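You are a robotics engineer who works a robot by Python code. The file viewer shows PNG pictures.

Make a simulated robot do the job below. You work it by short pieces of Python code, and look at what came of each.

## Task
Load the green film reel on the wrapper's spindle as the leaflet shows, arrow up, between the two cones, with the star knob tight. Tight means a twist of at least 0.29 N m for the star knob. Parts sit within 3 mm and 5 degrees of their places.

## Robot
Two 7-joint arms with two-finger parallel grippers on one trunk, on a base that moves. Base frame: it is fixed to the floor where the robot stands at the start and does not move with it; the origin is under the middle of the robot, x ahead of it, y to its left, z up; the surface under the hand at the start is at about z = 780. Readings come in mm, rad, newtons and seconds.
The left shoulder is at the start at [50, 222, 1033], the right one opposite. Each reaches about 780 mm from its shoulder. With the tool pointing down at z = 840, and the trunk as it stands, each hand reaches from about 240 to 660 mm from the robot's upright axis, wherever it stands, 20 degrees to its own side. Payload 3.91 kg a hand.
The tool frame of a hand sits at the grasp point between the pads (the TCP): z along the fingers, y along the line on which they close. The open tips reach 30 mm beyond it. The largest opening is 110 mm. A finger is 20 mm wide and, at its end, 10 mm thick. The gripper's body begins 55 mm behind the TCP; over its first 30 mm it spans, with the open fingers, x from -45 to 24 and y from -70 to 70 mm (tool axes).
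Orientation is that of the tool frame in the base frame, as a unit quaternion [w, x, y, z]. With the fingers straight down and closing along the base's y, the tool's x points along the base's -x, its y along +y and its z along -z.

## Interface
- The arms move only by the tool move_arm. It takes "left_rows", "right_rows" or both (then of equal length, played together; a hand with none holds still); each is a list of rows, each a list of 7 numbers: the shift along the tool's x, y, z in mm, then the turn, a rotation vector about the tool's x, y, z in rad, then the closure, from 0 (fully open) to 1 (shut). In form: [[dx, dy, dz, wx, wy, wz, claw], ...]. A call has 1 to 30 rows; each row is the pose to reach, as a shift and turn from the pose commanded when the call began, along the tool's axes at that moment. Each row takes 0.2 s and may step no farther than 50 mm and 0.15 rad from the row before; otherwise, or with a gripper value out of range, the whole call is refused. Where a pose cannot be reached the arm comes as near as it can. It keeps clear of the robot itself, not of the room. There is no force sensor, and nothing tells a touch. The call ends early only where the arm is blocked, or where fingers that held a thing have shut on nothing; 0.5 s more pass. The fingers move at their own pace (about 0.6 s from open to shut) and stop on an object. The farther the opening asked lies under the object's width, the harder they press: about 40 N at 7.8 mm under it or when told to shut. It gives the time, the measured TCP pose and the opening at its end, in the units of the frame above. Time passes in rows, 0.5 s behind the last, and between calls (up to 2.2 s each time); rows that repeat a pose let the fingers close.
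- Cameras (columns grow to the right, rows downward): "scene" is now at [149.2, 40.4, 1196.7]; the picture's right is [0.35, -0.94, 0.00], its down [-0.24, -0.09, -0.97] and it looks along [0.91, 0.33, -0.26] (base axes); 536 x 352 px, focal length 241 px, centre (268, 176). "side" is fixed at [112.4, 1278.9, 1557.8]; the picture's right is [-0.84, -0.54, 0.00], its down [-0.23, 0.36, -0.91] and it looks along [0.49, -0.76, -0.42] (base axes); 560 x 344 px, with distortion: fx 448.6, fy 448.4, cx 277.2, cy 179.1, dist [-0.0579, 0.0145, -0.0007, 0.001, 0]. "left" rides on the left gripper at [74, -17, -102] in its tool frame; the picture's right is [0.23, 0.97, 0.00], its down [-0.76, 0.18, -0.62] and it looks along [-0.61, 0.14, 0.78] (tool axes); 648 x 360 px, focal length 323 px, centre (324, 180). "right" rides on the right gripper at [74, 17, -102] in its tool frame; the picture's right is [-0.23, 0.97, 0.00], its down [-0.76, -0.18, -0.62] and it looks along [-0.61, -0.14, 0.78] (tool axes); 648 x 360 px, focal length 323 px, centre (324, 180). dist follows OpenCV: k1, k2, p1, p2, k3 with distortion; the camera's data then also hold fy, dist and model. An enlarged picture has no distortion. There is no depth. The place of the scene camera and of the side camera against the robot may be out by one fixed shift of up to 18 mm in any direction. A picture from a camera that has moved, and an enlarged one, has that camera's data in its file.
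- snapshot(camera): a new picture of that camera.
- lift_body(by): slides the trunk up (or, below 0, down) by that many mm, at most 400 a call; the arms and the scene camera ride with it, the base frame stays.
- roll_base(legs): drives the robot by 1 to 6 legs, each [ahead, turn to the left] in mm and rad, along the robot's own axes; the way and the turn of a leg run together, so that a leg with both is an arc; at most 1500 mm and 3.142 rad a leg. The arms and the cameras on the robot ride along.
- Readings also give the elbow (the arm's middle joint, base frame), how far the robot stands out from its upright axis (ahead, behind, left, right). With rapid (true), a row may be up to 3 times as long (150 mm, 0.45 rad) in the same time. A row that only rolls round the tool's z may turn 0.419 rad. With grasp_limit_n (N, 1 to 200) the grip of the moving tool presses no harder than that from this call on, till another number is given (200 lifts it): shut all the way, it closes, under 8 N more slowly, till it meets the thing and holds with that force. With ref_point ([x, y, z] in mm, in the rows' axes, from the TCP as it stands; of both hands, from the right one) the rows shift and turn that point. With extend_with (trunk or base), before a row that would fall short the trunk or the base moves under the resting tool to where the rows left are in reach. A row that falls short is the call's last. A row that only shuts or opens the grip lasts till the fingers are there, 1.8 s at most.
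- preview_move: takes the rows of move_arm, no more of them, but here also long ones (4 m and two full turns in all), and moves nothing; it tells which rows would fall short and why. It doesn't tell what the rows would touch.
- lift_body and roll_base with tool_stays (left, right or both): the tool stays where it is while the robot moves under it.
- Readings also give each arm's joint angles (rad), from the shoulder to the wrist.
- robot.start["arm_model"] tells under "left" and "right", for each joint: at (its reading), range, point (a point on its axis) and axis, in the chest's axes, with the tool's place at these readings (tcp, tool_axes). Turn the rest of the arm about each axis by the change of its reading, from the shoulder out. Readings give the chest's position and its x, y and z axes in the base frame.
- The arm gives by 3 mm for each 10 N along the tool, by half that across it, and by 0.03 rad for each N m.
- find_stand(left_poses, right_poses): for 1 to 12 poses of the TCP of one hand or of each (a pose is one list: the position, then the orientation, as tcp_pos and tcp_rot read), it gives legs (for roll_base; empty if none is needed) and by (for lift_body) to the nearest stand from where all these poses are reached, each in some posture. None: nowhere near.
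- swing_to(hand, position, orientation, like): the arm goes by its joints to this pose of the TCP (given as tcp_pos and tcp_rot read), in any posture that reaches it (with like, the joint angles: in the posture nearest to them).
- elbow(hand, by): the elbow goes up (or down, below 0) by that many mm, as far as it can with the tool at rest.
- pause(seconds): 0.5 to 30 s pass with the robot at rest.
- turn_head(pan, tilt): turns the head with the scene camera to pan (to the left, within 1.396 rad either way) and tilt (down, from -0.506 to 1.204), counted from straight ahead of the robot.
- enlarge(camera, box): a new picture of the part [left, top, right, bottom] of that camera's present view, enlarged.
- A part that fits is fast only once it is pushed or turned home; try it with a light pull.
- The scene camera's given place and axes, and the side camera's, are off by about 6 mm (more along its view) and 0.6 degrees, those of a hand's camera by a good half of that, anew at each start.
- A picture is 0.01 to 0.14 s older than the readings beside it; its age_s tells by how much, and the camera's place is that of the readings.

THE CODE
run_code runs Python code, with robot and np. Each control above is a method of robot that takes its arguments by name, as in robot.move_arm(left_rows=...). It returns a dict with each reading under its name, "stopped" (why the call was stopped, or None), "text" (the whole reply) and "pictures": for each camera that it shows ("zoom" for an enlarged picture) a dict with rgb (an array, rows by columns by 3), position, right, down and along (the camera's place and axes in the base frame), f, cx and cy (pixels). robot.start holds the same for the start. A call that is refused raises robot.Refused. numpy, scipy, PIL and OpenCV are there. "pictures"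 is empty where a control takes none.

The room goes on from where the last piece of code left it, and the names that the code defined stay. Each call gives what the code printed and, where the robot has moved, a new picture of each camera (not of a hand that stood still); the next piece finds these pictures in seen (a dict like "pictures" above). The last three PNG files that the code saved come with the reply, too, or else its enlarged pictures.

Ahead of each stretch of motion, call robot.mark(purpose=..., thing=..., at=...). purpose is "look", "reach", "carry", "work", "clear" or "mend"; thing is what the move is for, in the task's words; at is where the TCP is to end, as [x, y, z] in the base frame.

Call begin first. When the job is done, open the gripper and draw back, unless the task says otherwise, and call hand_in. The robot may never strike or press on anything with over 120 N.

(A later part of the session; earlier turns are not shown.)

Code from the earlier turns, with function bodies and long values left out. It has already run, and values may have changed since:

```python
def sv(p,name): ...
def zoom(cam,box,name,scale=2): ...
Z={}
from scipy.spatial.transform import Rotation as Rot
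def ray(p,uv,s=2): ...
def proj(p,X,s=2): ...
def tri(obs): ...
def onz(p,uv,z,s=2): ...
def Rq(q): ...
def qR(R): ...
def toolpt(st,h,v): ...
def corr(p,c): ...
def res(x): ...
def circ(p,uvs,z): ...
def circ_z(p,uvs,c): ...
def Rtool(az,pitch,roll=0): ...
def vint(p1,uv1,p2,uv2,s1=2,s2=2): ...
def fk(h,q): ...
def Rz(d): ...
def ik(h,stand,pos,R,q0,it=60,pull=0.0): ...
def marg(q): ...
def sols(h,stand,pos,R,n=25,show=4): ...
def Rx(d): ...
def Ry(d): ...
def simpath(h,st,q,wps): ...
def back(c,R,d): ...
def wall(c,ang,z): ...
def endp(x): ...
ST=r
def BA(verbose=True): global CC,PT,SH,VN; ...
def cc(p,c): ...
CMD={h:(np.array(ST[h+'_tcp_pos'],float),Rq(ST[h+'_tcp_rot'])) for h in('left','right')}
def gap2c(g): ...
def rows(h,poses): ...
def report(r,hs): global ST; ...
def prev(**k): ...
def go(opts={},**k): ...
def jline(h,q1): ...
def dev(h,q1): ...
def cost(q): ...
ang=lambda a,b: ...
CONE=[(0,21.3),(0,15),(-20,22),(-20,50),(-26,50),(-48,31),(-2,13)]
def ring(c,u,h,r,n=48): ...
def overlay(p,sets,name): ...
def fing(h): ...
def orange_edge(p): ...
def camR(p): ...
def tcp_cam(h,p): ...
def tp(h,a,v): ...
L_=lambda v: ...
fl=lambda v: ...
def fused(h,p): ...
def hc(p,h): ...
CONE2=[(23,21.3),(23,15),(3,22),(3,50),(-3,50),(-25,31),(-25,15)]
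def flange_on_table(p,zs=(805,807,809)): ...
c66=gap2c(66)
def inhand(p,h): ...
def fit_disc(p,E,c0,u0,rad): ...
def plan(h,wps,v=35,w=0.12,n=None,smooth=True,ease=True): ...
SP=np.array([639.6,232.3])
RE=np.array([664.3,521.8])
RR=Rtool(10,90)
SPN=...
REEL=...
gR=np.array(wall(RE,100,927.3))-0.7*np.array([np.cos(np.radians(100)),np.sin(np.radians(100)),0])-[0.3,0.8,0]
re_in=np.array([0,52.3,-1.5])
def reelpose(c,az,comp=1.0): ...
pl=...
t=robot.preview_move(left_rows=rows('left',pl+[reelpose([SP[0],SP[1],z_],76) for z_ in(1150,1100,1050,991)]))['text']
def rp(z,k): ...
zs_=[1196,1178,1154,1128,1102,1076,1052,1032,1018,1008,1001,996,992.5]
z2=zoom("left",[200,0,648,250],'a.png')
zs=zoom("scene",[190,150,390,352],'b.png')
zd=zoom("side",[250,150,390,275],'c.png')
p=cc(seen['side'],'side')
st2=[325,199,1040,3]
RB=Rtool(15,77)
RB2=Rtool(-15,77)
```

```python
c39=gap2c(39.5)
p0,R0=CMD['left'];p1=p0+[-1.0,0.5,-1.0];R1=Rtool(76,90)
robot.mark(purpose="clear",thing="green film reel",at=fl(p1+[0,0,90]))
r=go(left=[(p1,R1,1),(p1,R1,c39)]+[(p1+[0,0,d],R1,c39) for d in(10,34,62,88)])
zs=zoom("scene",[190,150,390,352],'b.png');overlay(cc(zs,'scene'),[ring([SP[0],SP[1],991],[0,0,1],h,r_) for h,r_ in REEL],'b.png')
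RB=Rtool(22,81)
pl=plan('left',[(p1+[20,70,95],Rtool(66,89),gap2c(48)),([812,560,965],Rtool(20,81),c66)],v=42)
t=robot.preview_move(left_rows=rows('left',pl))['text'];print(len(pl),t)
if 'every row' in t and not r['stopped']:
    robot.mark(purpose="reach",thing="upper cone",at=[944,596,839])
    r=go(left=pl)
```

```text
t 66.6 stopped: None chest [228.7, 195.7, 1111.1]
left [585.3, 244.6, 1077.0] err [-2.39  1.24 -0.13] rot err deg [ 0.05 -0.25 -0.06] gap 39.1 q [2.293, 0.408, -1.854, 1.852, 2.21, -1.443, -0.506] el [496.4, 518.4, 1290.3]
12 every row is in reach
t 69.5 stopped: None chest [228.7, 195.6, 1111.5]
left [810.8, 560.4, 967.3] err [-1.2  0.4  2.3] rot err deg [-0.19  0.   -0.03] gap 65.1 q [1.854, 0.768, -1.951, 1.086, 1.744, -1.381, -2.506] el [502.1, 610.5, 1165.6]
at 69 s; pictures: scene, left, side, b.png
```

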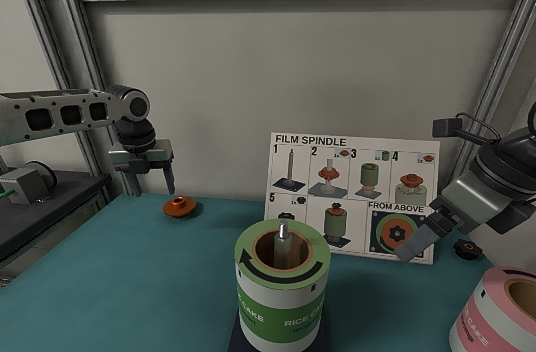

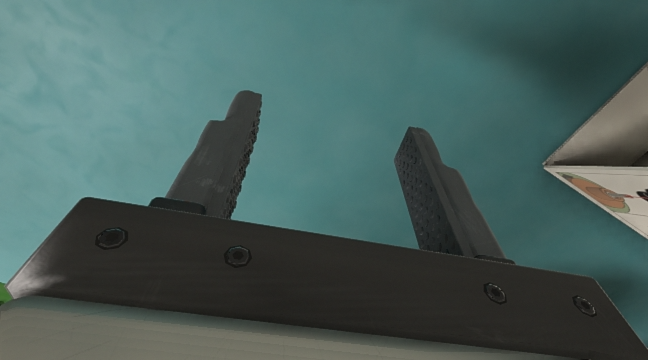

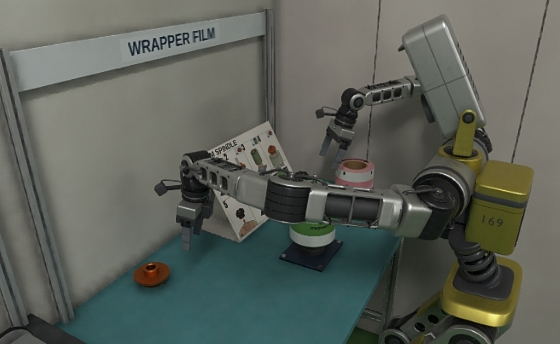

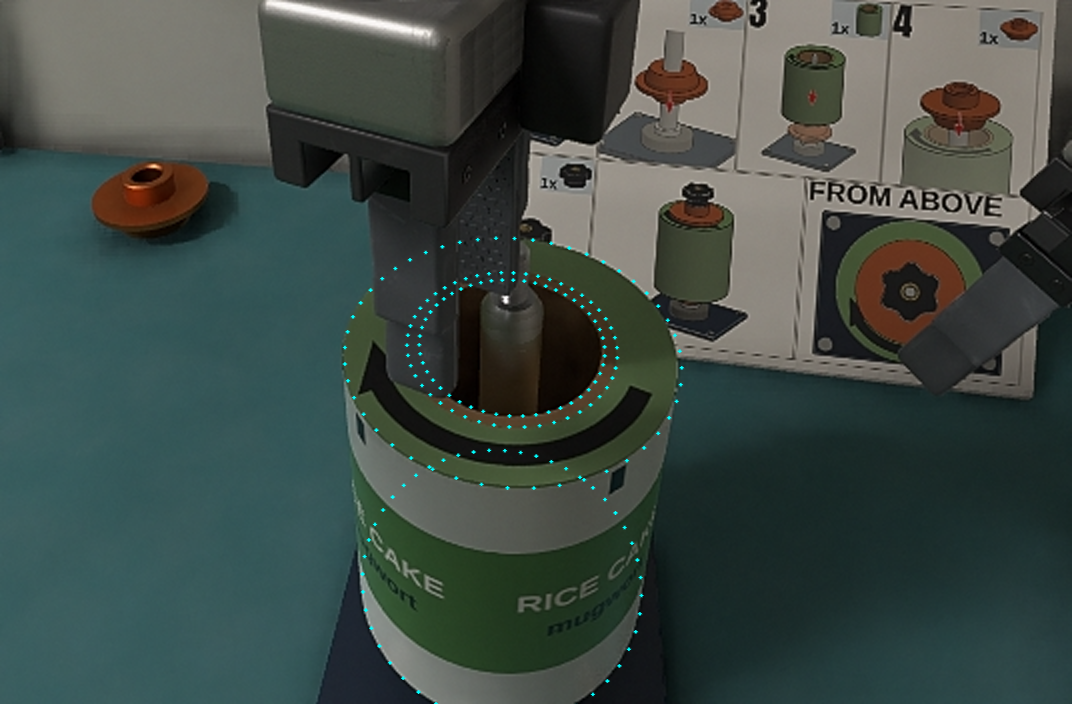

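```python
zk=zoom("scene",[440,230,494,266],'a.png');zk_s=cc(zk,'scene')
b0=np.array(ST['robot x, y, heading'])
r=robot.roll_base(legs=[[108,0.04]]);print(r['text']);ST=r
def resync(h):
    p=robot.snapshot(camera=h)['pictures'][h];t_,R_=tcp_cam(h,p)
    Rm=Rot.from_matrix([R_,Rq(ST[h+'_tcp_rot'])]).mean().as_matrix()
    CMD[h]=((t_+np.array(ST[h+'_tcp_pos']))/2,Rm);print(h,t_,ST[h+'_tcp_pos'])
OLD=dict(CMD);b1=np.array(ST['robot x, y, heading'])
for h in('left','right'):
    D=Rz(np.degrees(b1[2]-b0[2]));pp=D@(OLD[h][0]-[b0[0],b0[1],0])+[b1[0],b1[1],0]
    resync(h);print('pred',pp,np.degrees(Rot.from_matrix(CMD[h][1]@OLD[h][1].T).as_rotvec()),np.degrees(b1[2]-b0[2]))
zk2=zoom("scene",[480,240,536,320],'b.png');zk2_s=cc(zk2,'scene')
```

```text
clock: 74.0
left_tcp_pos: [879.9, 577.8, 965.0]
left_tcp_rot: [-0.013, 0.979, 0.188, 0.077]
left_finger_gap: 65.1
left_joint angles: [1.854, 0.771, -1.953, 1.093, 1.742, -1.377, -2.501]
left_elbow: [570.0, 619.5, 1168.2]
right_tcp_pos: [775.7, 35.3, 1020.5]
right_tcp_rot: [-0.069, 0.905, 0.388, 0.161]
right_finger_gap: 110.0
right_joint angles: [2.182, 0.857, -2.051, 1.888, 1.892, -1.114, -3.002]
right_elbow: [549.6, -234.2, 1220.2]
trunk travel left (down, up): [-353.0, 130.0]
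robot x, y, heading: [309.8, 195.3, 0.025]
stands out: [651.0, 293.0, 484.0, 507.0]
chest position: [310.5, 196.7, 1110.3]
chest axes: [[0.9997, 0.0239, 0.0], [-0.0239, 0.9997, 0.0], [0.0, 0.0, 1.0]]
head pan, tilt: [0.202, 0.499]
stopped in leg 1: the robot was blocked (the scanner: something stands in the base's way); the commanded pose is now the measured one
left [881.25 578.36 965.65] [879.9, 577.8, 965.0]
pred [878.62 578.06 965.  ] [-0.08 -0.07  1.73] 1.9480565034447992
right [ 777.24   36.14 1019.11] [775.7, 35.3, 1020.5]
pred [ 775.04   34.22 1020.  ] [ 0.11 -0.15  1.39] 1.9480565034447992
at 74 s; pictures: scene, right, left, side, a.png, b.png
```

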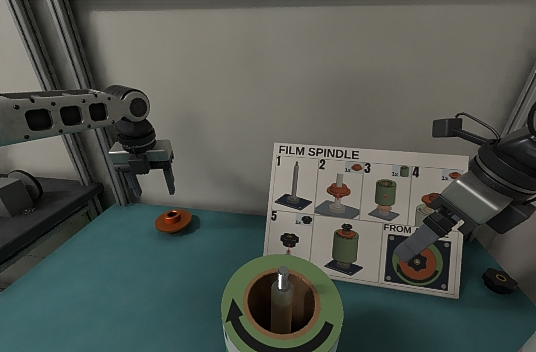

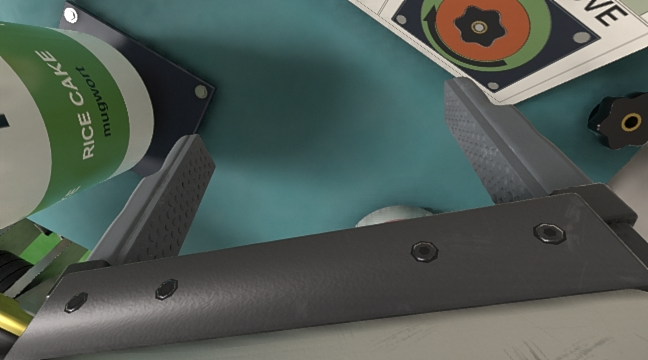

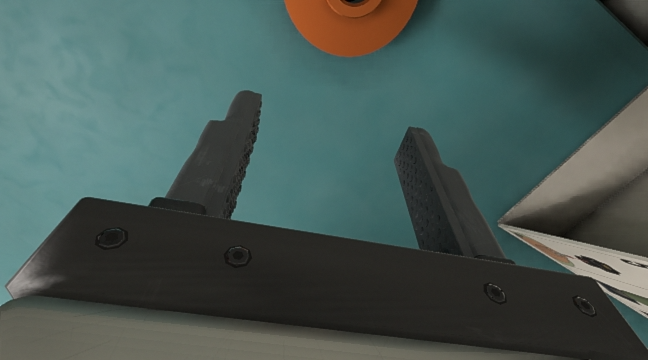

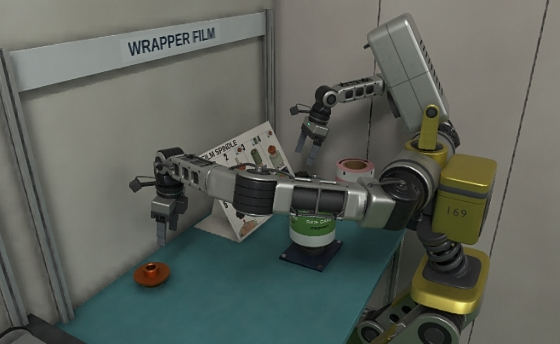

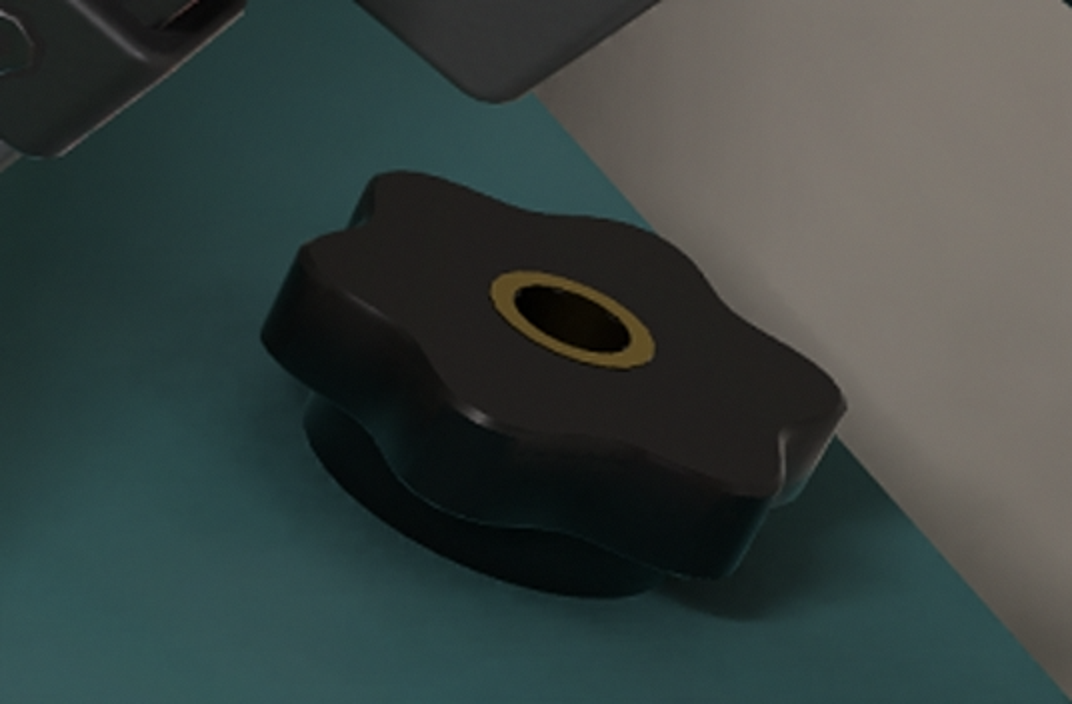

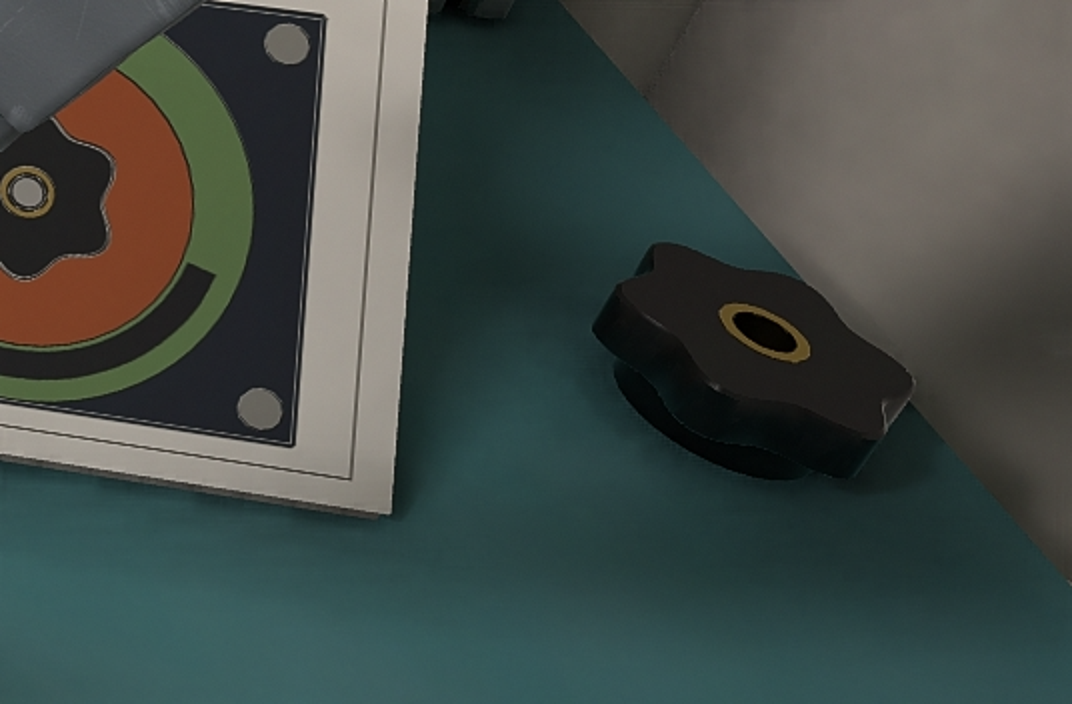

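```python
cB=np.array([948.3,597.2,827.])
def gripB(pitch,az=18,c=cB):
    R=Rtool(az,pitch);t=np.radians(pitch)
    z=807.2+10*np.cos(t)+30*np.sin(t)+0.6
    off=21*np.cos(t)
    return np.array([c[0]-off*np.cos(np.radians(az)),c[1]-off*np.sin(np.radians(az)),z]),R
for pt in(80,78,76,74):
    g_,R_=gripB(pt);print(pt,end=' ');prev(left=[(g_+[-8,-2,45],R_,c66),(g_,R_,c66)])
zr=zoom("right",[560,80,648,165],'a.png');zk_r=hc(zr,'right')
KN,e=tri([(zk_s,(573,319)),(zk2_s,(765,332)),(cc(Z['kn_side'],'side'),(403,255))]);print(KN,e,proj(zk_r,KN))
print('base',circ_z(zk_s,[(305,430),(350,490),(450,560),(590,597),(650,590)],KN[:2]))
for uv in[(385,172),(305,245),(470,410),(760,496),(845,405),(660,237),(530,211),(405,327),(620,442),(730,312),(352,227),(782,437)]:
    d=onz(zk_s,uv,KN[2])-KN;print(uv,round(np.hypot(d[0],d[1]),1),round(np.degrees(np.arctan2(d[1],d[0])),1))
```

```text
80 left hand would fall short: row 2 (row 2: joint 7 at its end (1 is at the shoulder); short by 3.0 mm and 0.0 rad; the last pose is in reach with the trunk moved by -50.0 mm; with extend_with the robot looks for a place from which the rows are in reach)
78 every row is in reach
76 every row is in reach
74 every row is in reach
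[ 922.85 -207.    807.58] [0.1, 0.1, 0.2] [1160.55  359.22]
base (array([712.16,  85.07]), np.float64(9.84))
(385, 172) 27.7 21.6
(305, 245) 28.7 73.2
(470, 410) 29.3 133.4
(760, 496) 29.9 -167.5
(845, 405) 27.6 -111.3
(660, 237) 27.1 -45.4
(530, 211) 21.8 -13.3
(405, 327) 22.8 104.5
(620, 442) 23.3 166.0
(730, 312) 21.3 -75.2
(352, 227) 23.8 56.1
(782, 437) 23.1 -140.1
at 74 s; pictures: scene, side, a.png
```

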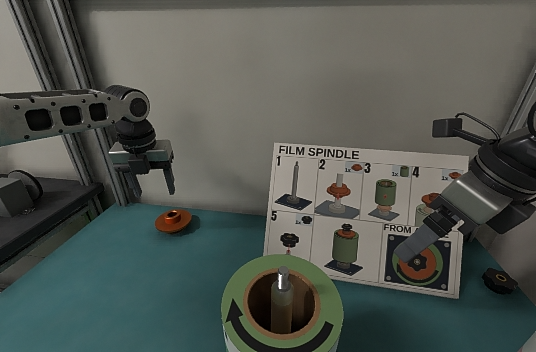

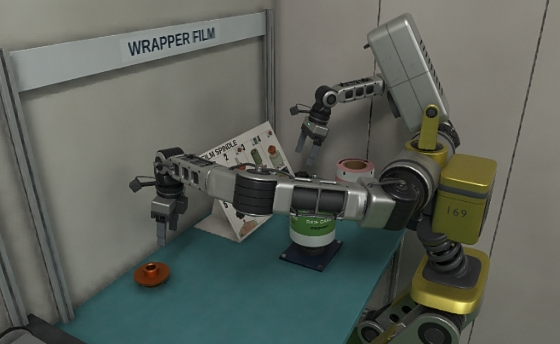

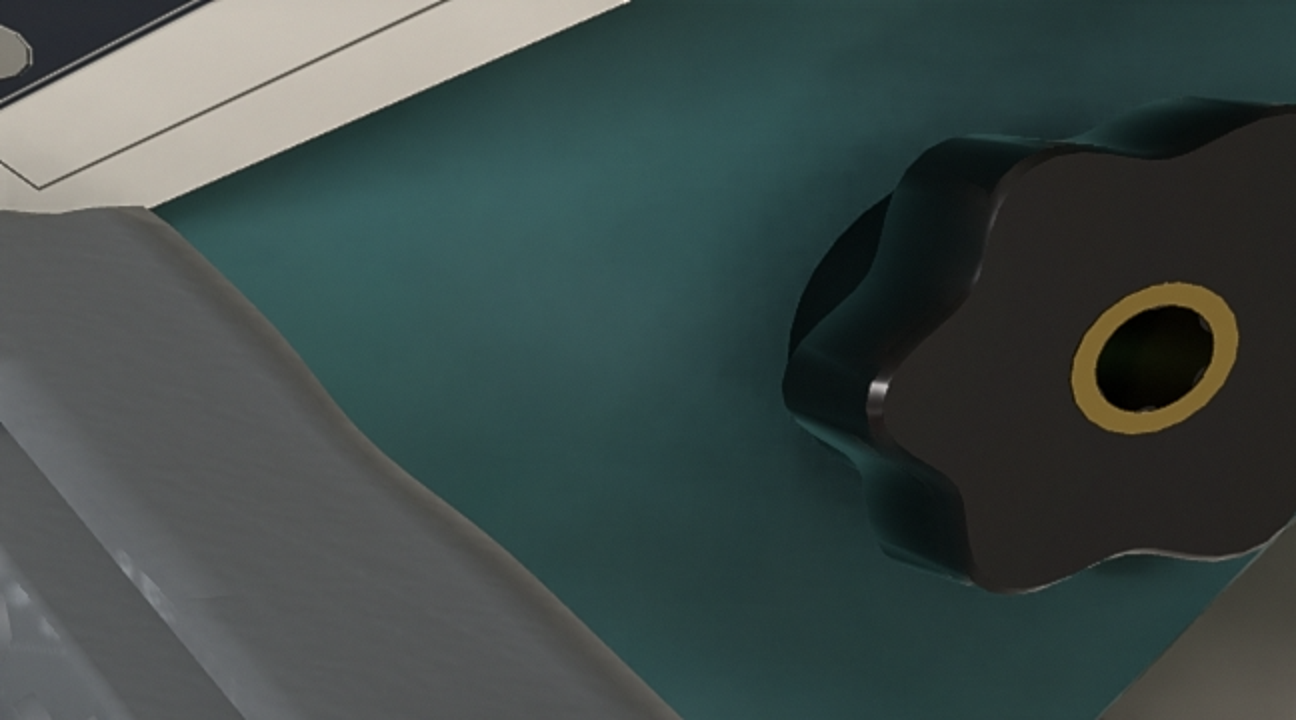

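```python
gB,RB=gripB(77,20)
r=go(left=plan('left',[(gB+[-7,-2.5,32],RB,c66)],v=38))
zl=zoom("left",[200,0,470,210],'a.png');print(tcp_cam('left',zl)[0]-CMD['left'][0]);p=hc(zl,'left');c=flange_on_table(p)
cB2=np.array([c[0],c[1],827]);overlay(p,[ring(cB2,[0,0,1],h,r) for h,r in CONE[:4]]+[fing('left')],'a.png')
offL=fused('left',zl)[0]-CMD['left'][0];print(offL)
```

```text
t 75.4 stopped: None chest [310.4, 196.8, 1110.3]
left [937.4, 593.0, 871.9] err [ 0.54 -0.08  0.62] rot err deg [-0.3   0.13 -0.32] gap 65.1 q [1.573, 0.567, -1.88, 0.653, 1.733, -1.178, -2.735] el [611.9, 569.2, 1103.6]
[ 0.61 -1.09  0.96]
805 [947.29 596.99  50.5 ]
807 [947.6  597.34  49.94]
809 [947.91 597.7   49.38]
[ 0.38 -0.39  0.53]
at 75 s; pictures: scene, left, side, a.png
```

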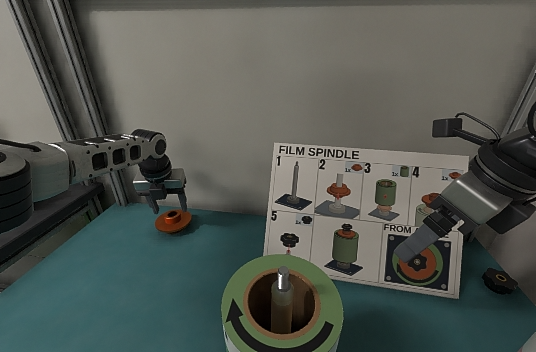

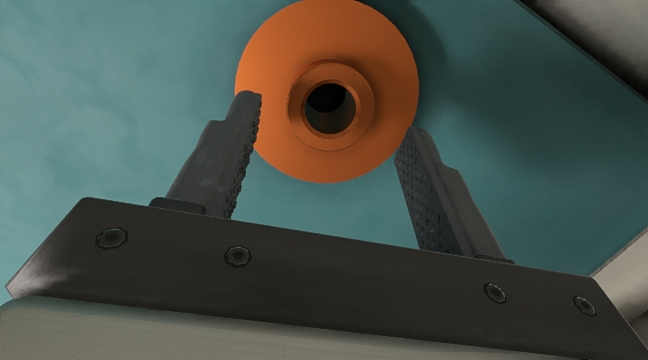

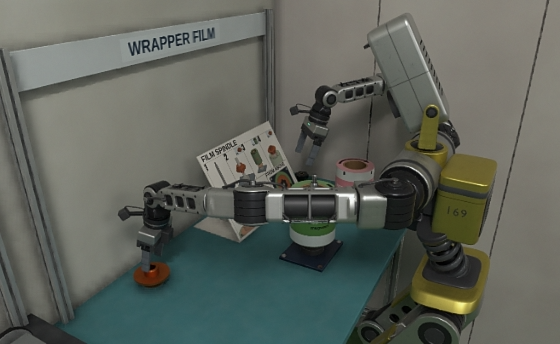

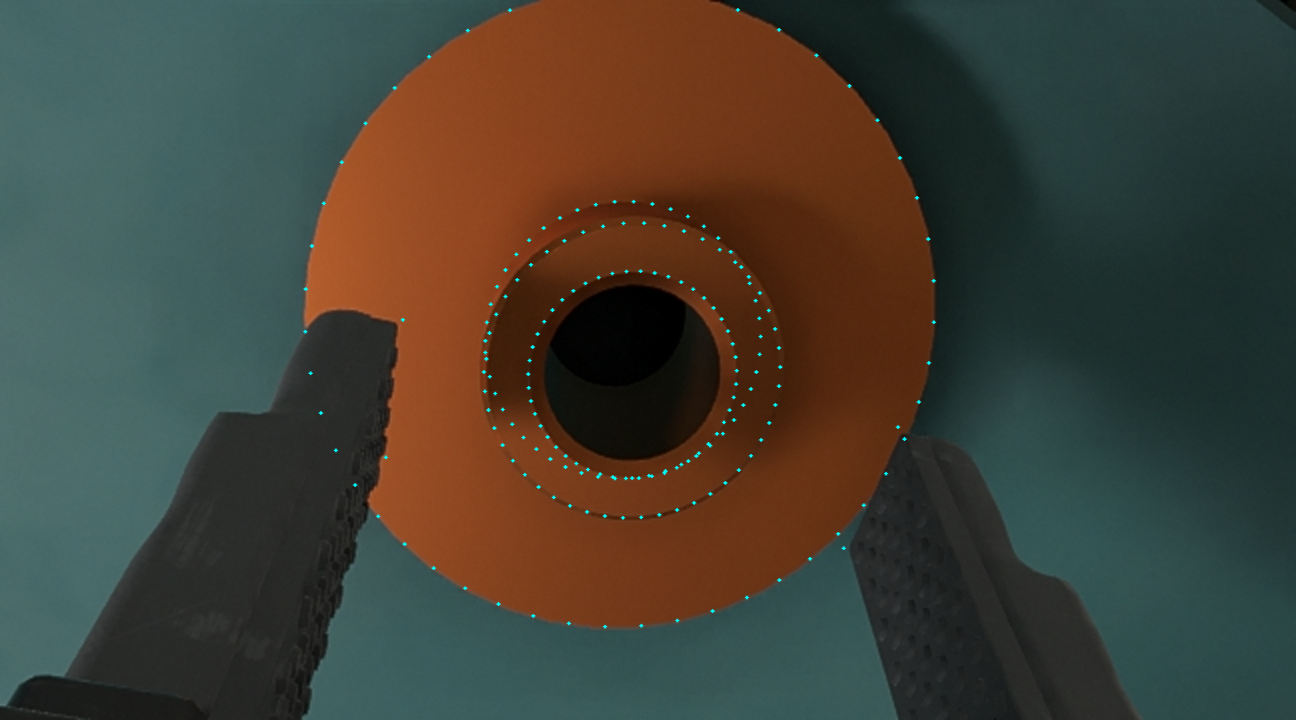

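```python
gB,RB=gripB(77,20,cB2);gB=gB-offL+[0,0,-0.4]
r=go(left=[(gB+[-2.5,-1,13],RB,c66),(gB,RB,c66),(gB,RB,1.0)])
z1=zoom("left",[200,0,480,230],'a.png')
uB=RB.T@[0,0,1.];cB_in=RB.T@(np.array([cB2[0],cB2[1],807])-gB);print(cB_in,uB)
p=inhand(z1,'left');print(fit_disc(p,orange_edge(p)[::5],cB_in,uB,50))
robot.mark(purpose="carry",thing="upper cone, taper down, onto the spindle",at=[635,232,1049])
r=go(left=[(gB+[0,0,4],RB,1),(gB+[-2,-1,14],RB,1)])
z2=zoom("left",[200,0,480,230],'b.png')
p=inhand(z2,'left');print(fit_disc(p,orange_edge(p)[::5],cB_in,uB,50))
```

```text
t 77.1 stopped: None chest [310.3, 196.6, 1110.3]
left [942.7, 594.8, 839.5] err [-0.08 -1.32  1.15] rot err deg [-0.18  0.03 -0.2 ] gap 43.8 q [1.484, 0.494, -1.847, 0.497, 1.74, -1.14, -2.81] el [622.4, 553.3, 1079.0]
[-2.23  0.5  31.66] [ 0.22  0.   -0.97]
(array([-2.33,  0.  , 33.26]), array([ 0.22,  0.01, -0.97]), np.float64(0.575812274368231))
t 78.0 stopped: None chest [310.9, 196.9, 1110.3]
left [940.7, 594.2, 851.5] err [-0.08 -0.92 -0.85] rot err deg [-0.2   0.14 -0.2 ] gap 43.8 q [1.517, 0.529, -1.848, 0.569, 1.723, -1.157, -2.773] el [615.2, 562.7, 1091.1]
(array([-2.39,  0.  , 33.34]), array([ 0.22,  0.01, -0.97]), np.float64(0.5701438848920863))
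at 78 s; pictures: scene, left, side, a.png, b.png
```

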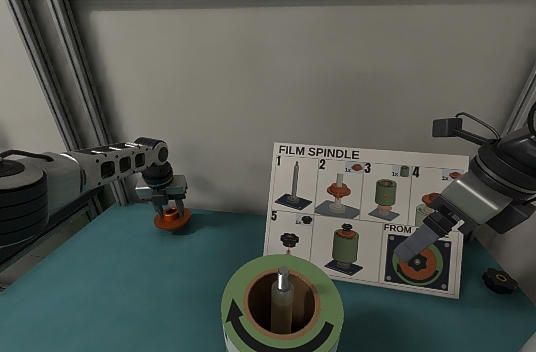

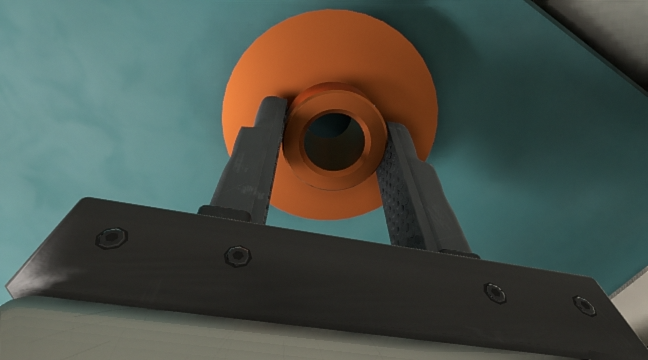

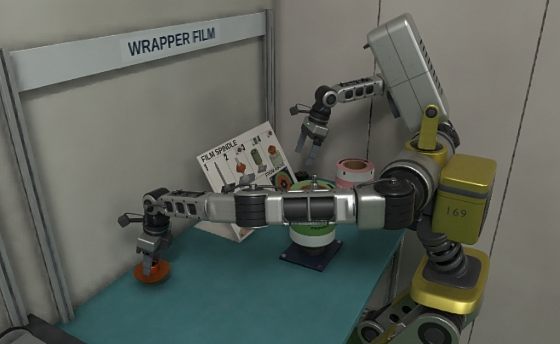

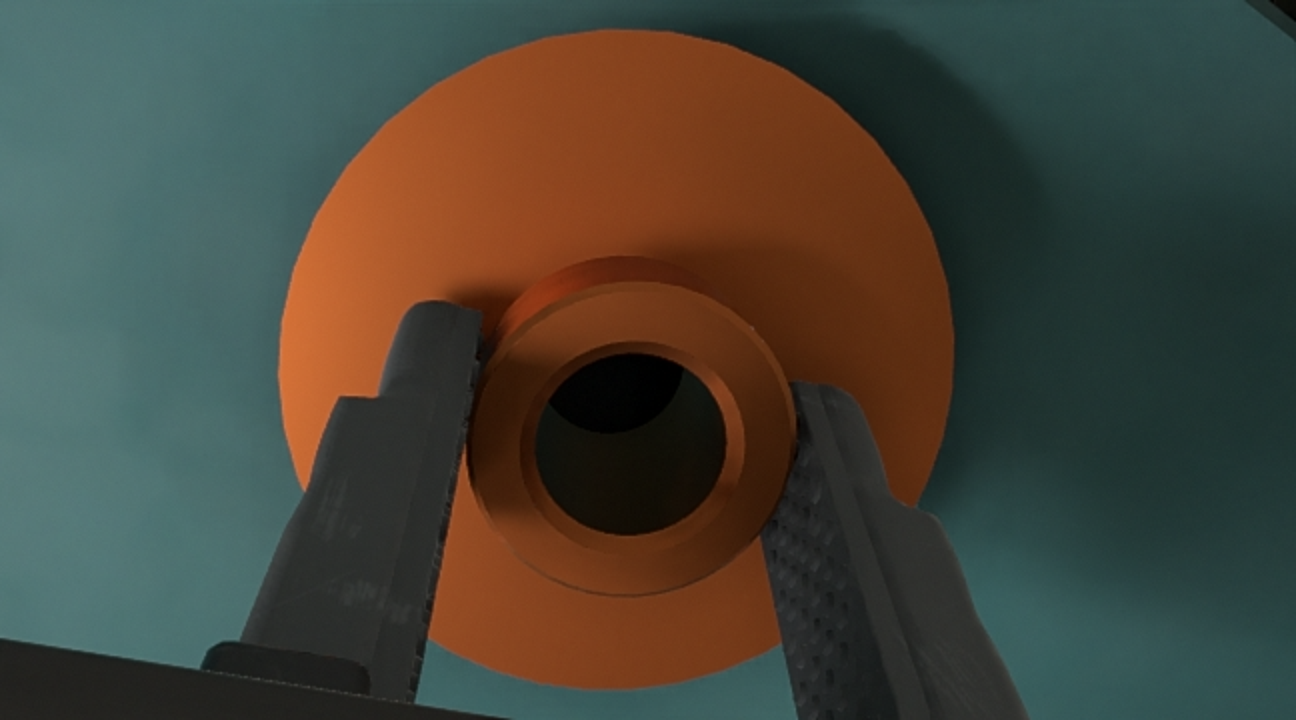

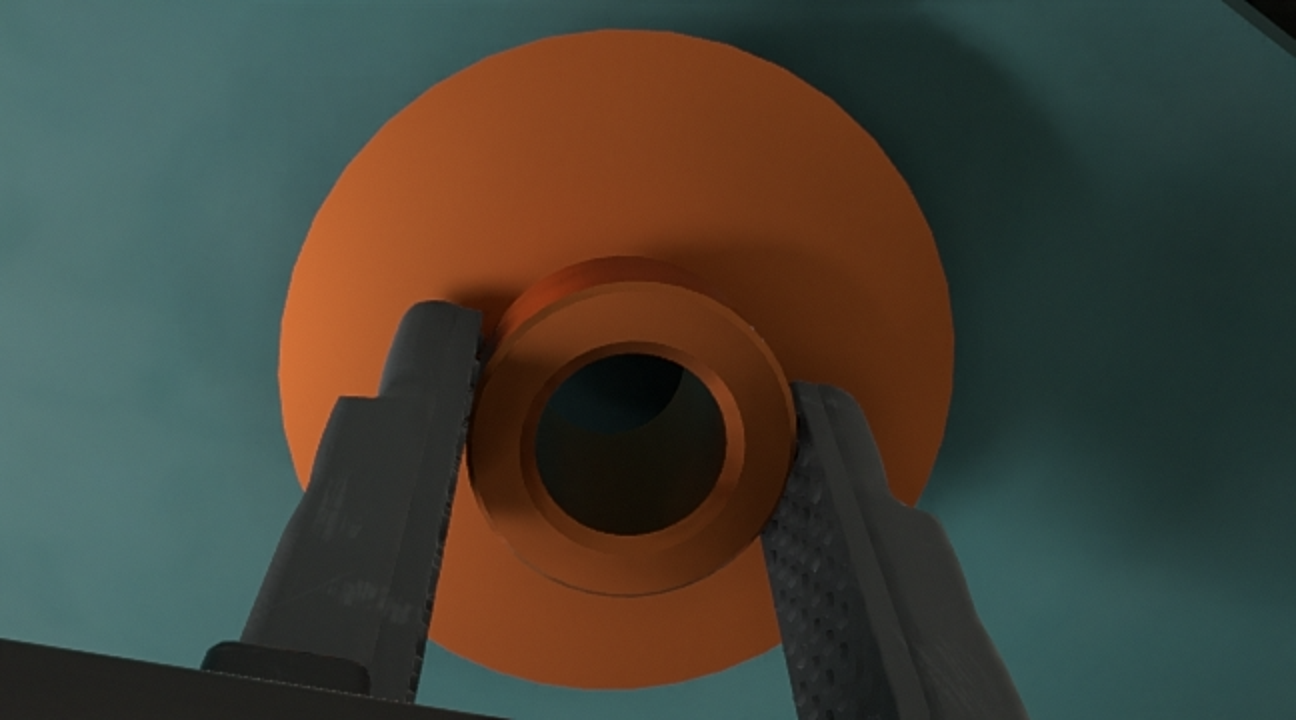

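```python
cB_in=np.array([-2.35,0.1,33.0])
def bpose(c,az):
    R=Rtool(az,77.1);return (np.array(c,float)-R@cB_in,R,1)
pl=plan('left',[bpose([905,560,890],17),bpose([740,370,1060],2),bpose([685,295,1092],-5),bpose([650,246,1092],-9),bpose([SP[0],SP[1],1077],-10)],v=32)
t=robot.preview_move(left_rows=rows('left',pl+[bpose([SP[0],SP[1],z_],-10) for z_ in(1040,997)]))['text'];print(len(pl),t)
if 'every row' in t:
    r=go(left=pl)
    z2=zoom("left",[150,0,520,250],'a.png');print(tcp_cam('left',z2)[0]-CMD['left'][0])
    p=hc(z2,'left');c0=np.array([SP[0],SP[1],1074]);up=[0,0,1]
    overlay(p,[ring(c0,up,h,r_) for h,r_ in CONE2[:4]]+[ring([SP[0],SP[1],991],up,0,68)]+SPN[:1],'a.png')
    zs=zoom("scene",[170,150,400,352],'b.png');overlay(cc(zs,'scene'),[ring(c0,up,h,r_) for h,r_ in CONE2[2:5]]+[ring([SP[0],SP[1],991],up,0,68)],'b.png')
    zd=zoom("side",[265,135,365,215],'c.png');overlay(cc(zd,'side'),[ring(c0,up,h,r_) for h,r_ in CONE2[2:6]]+SPN[:3],'c.png')
```

```text
20 every row is in reach
t 82.4 stopped: None chest [310.7, 196.8, 1110.4]
left [635.6, 232.5, 1109.0] err [ 0.98 -0.78 -0.69] rot err deg [ 0.12  0.1  -0.15] gap 43.8 q [2.295, 0.417, -1.632, 1.997, 2.053, -1.473, -1.785] el [563.2, 528.1, 1297.1]
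[ 2.02 -1.34 -0.99]
at 82 s; pictures: scene, left, side, a.png, b.png, c.png
```

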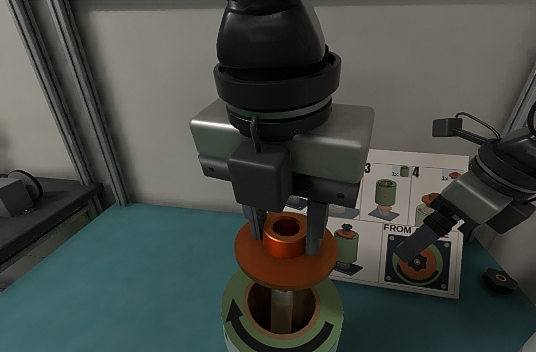

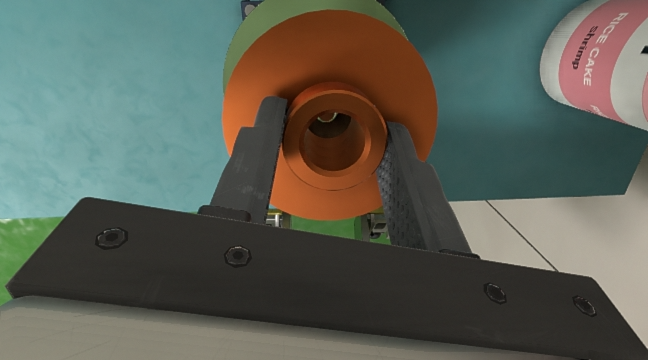

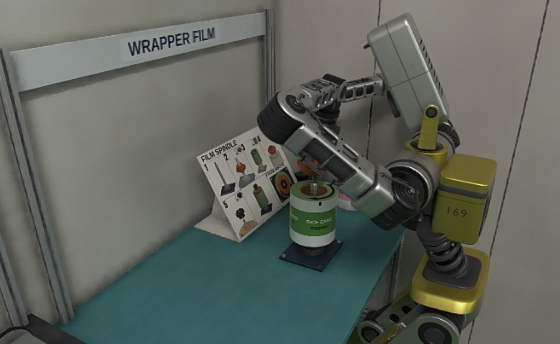

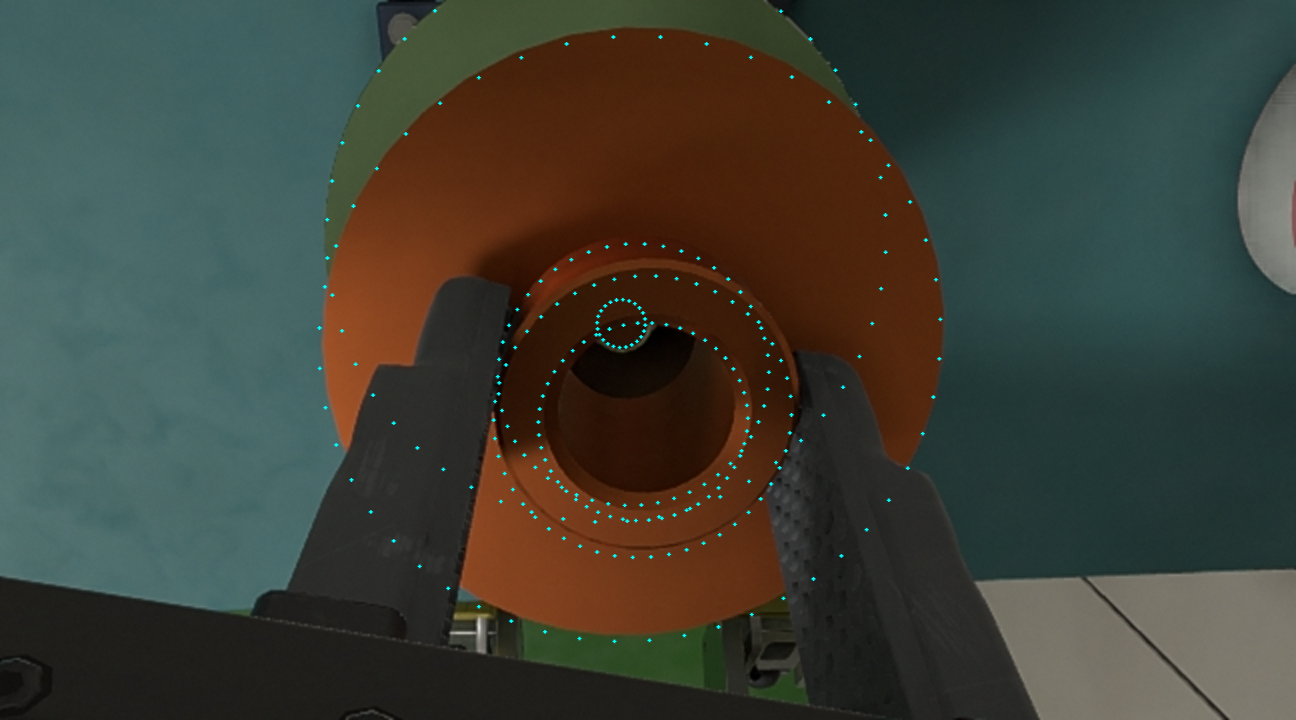

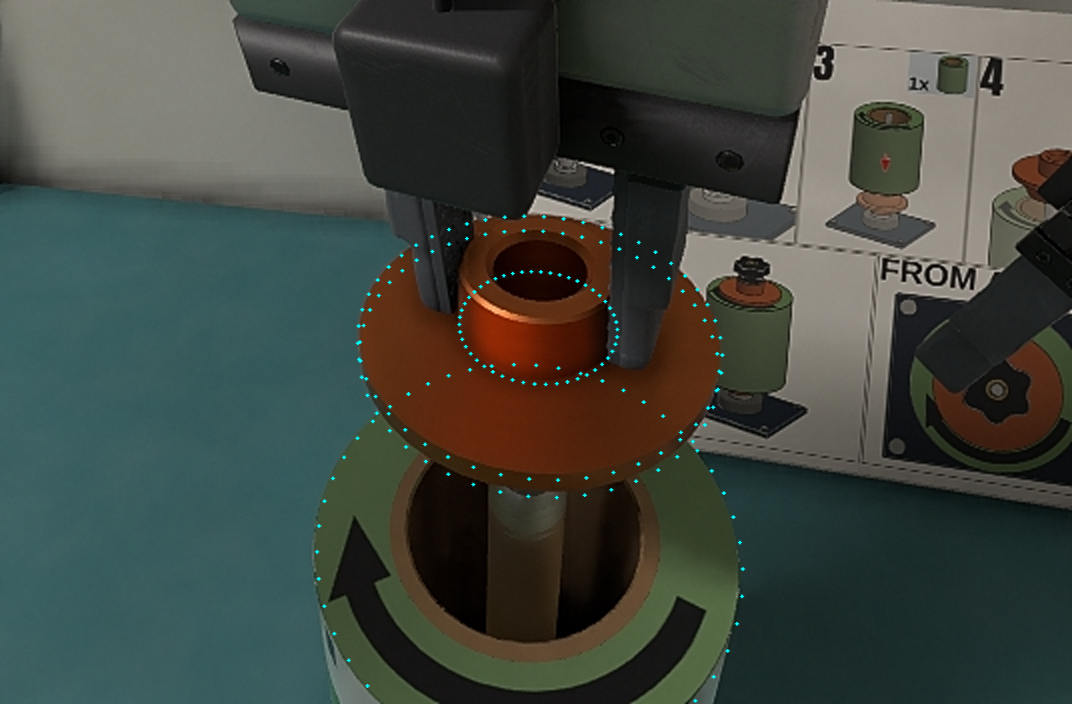

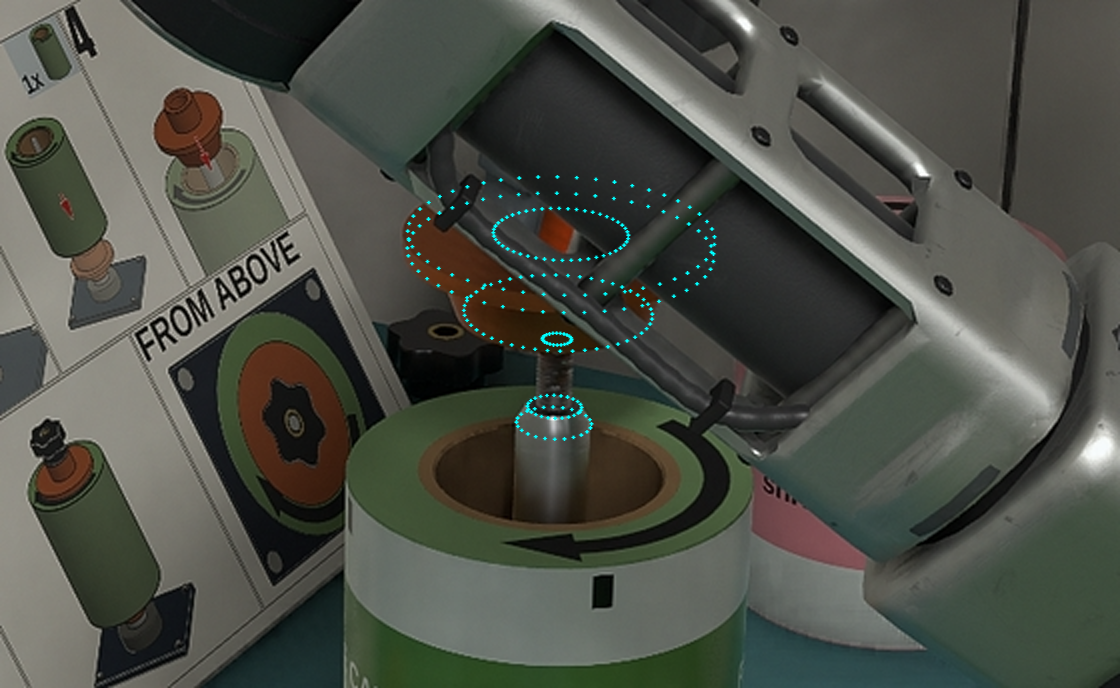

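```python
cx,cy=SP[0]-1.3,SP[1]+0.6
r=go(left=[bpose([cx,cy,z_],-10) for z_ in(1070,1058,1047,1039,1031,1021,1012,1005,1000,996.5)])
z2=zoom("left",[150,0,520,250],'a.png');print(tcp_cam('left',z2)[0]-CMD['left'][0])
c0=np.array([SP[0],SP[1],994])
zs=zoom("scene",[200,230,370,352],'b.png');overlay(cc(zs,'scene'),[ring(c0,up,h,r_) for h,r_ in CONE2[3:5]],'b.png')
zd=zoom("side",[278,160,352,210],'c.png')
```

```text
t 84.6 stopped: None chest [310.6, 196.7, 1110.4]
left [634.0, 234.6, 1028.8] err [ 0.68  0.72 -0.39] rot err deg [-0.01  0.11 -0.05] gap 43.8 q [2.183, 0.403, -1.751, 2.145, 1.862, -1.319, -1.658] el [584.1, 523.2, 1269.5]
[ 1.43 -0.51  1.25]
at 85 s; pictures: scene, left, side, a.png, b.png, c.png
```

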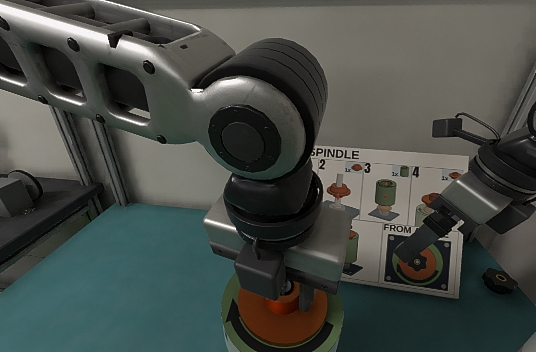

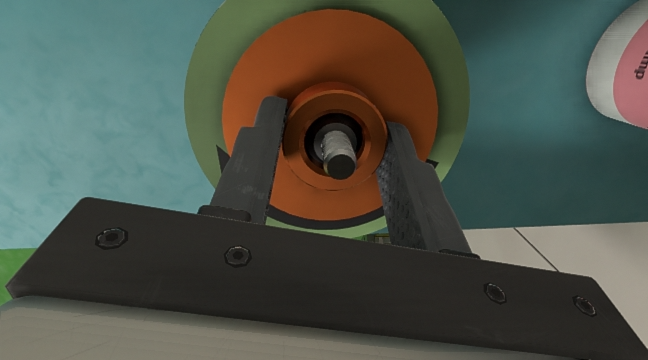

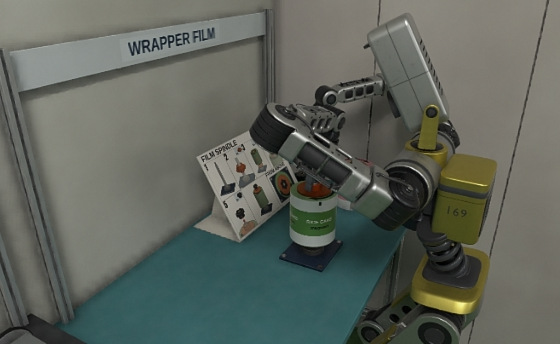

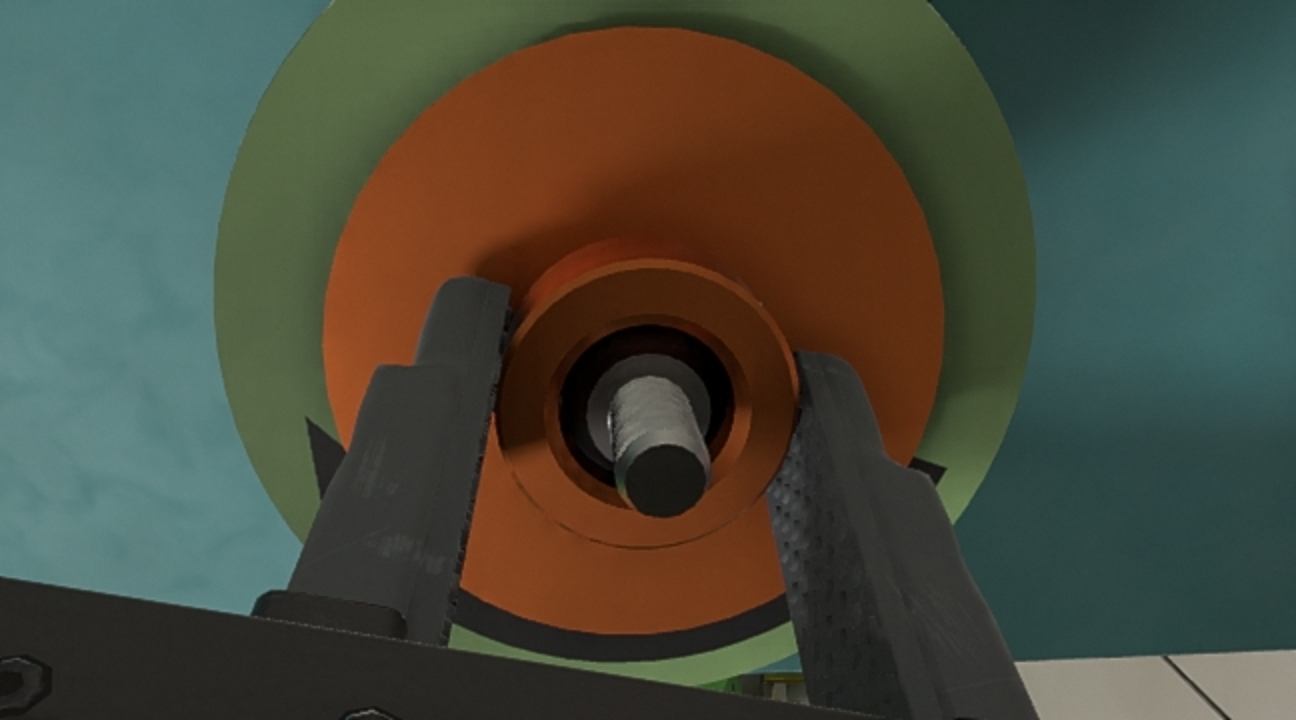

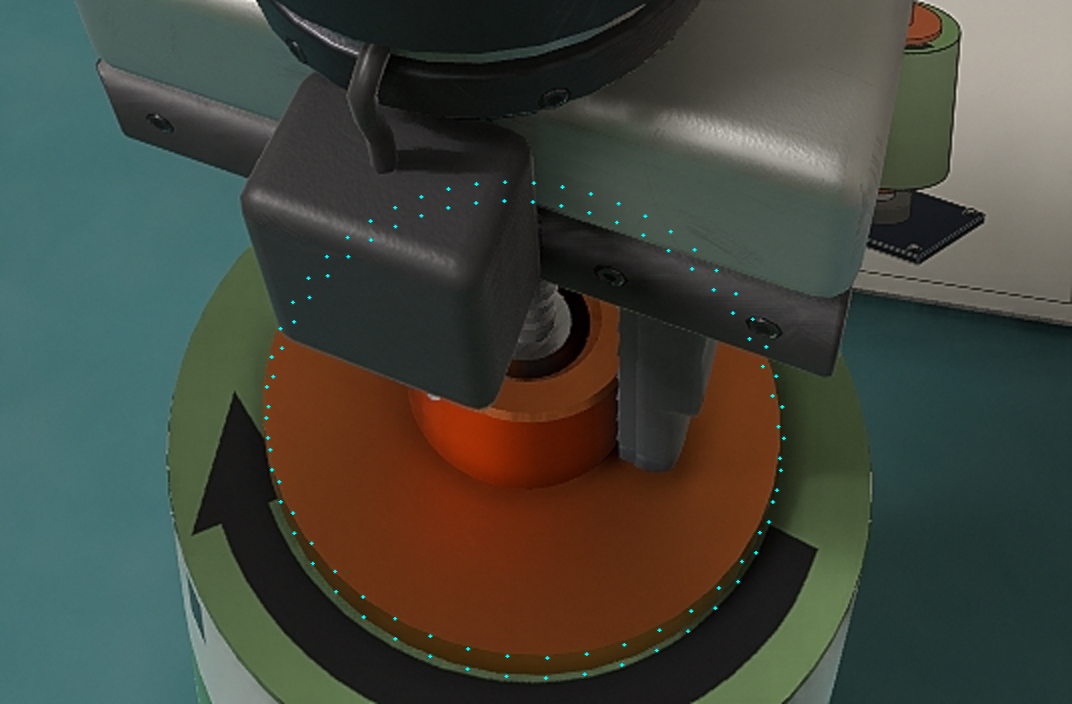

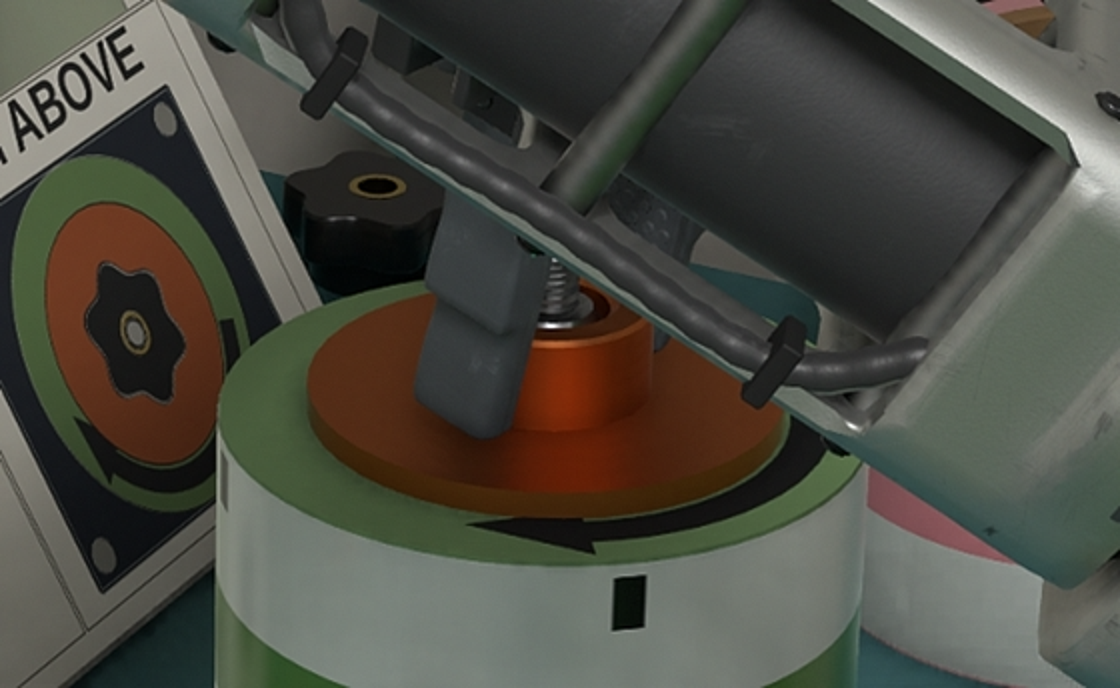

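```python
p0,R0=CMD['left'];c60=gap2c(60)
robot.mark(purpose="clear",thing="upper cone",at=[620,520,950])
r=go(left=[(p0,R0,c60)]+[(p0+[0,0,d],R0,c60) for d in(10,32,56)])
plL=plan('left',[(p0+[0,80,62],R0,c60),(p0+[-5,180,30],R0,c60),([615,520,945],R0,c60)],v=38)
plR=plan('right',[([825,-150,1025],Rtool(115,86),gap2c(80))],n=len(plL))
t=robot.preview_move(right_rows=rows('right',plR),left_rows=rows('left',plL))['text'];print(len(plL),t)
if 'every row' in t:
    robot.mark(purpose="reach",thing="star knob",at=[923,-207,814])
    r=go(left=plL,right=plR)
```

```text
t 86.1 stopped: None chest [310.0, 195.6, 1111.1]
left [632.5, 233.3, 1086.1] err [-0.82 -0.58  0.91] rot err deg [-0.02 -0.01 -0.05] gap 59.7 q [2.271, 0.421, -1.667, 2.058, 2.005, -1.419, -1.745] el [569.1, 529.4, 1288.3]
11 right hand would fall short: row 2, 3, 4, 5, 6, 7, 8, 9, 10, 11 (row 2: joint 7 at its end (1 is at the shoulder); short by 17.0 mm and 0.105 rad; another posture of the arm reaches the last pose; with extend_with the robot looks for a place from which the rows are in reach)
at 86 s; pictures: scene, left, side
```

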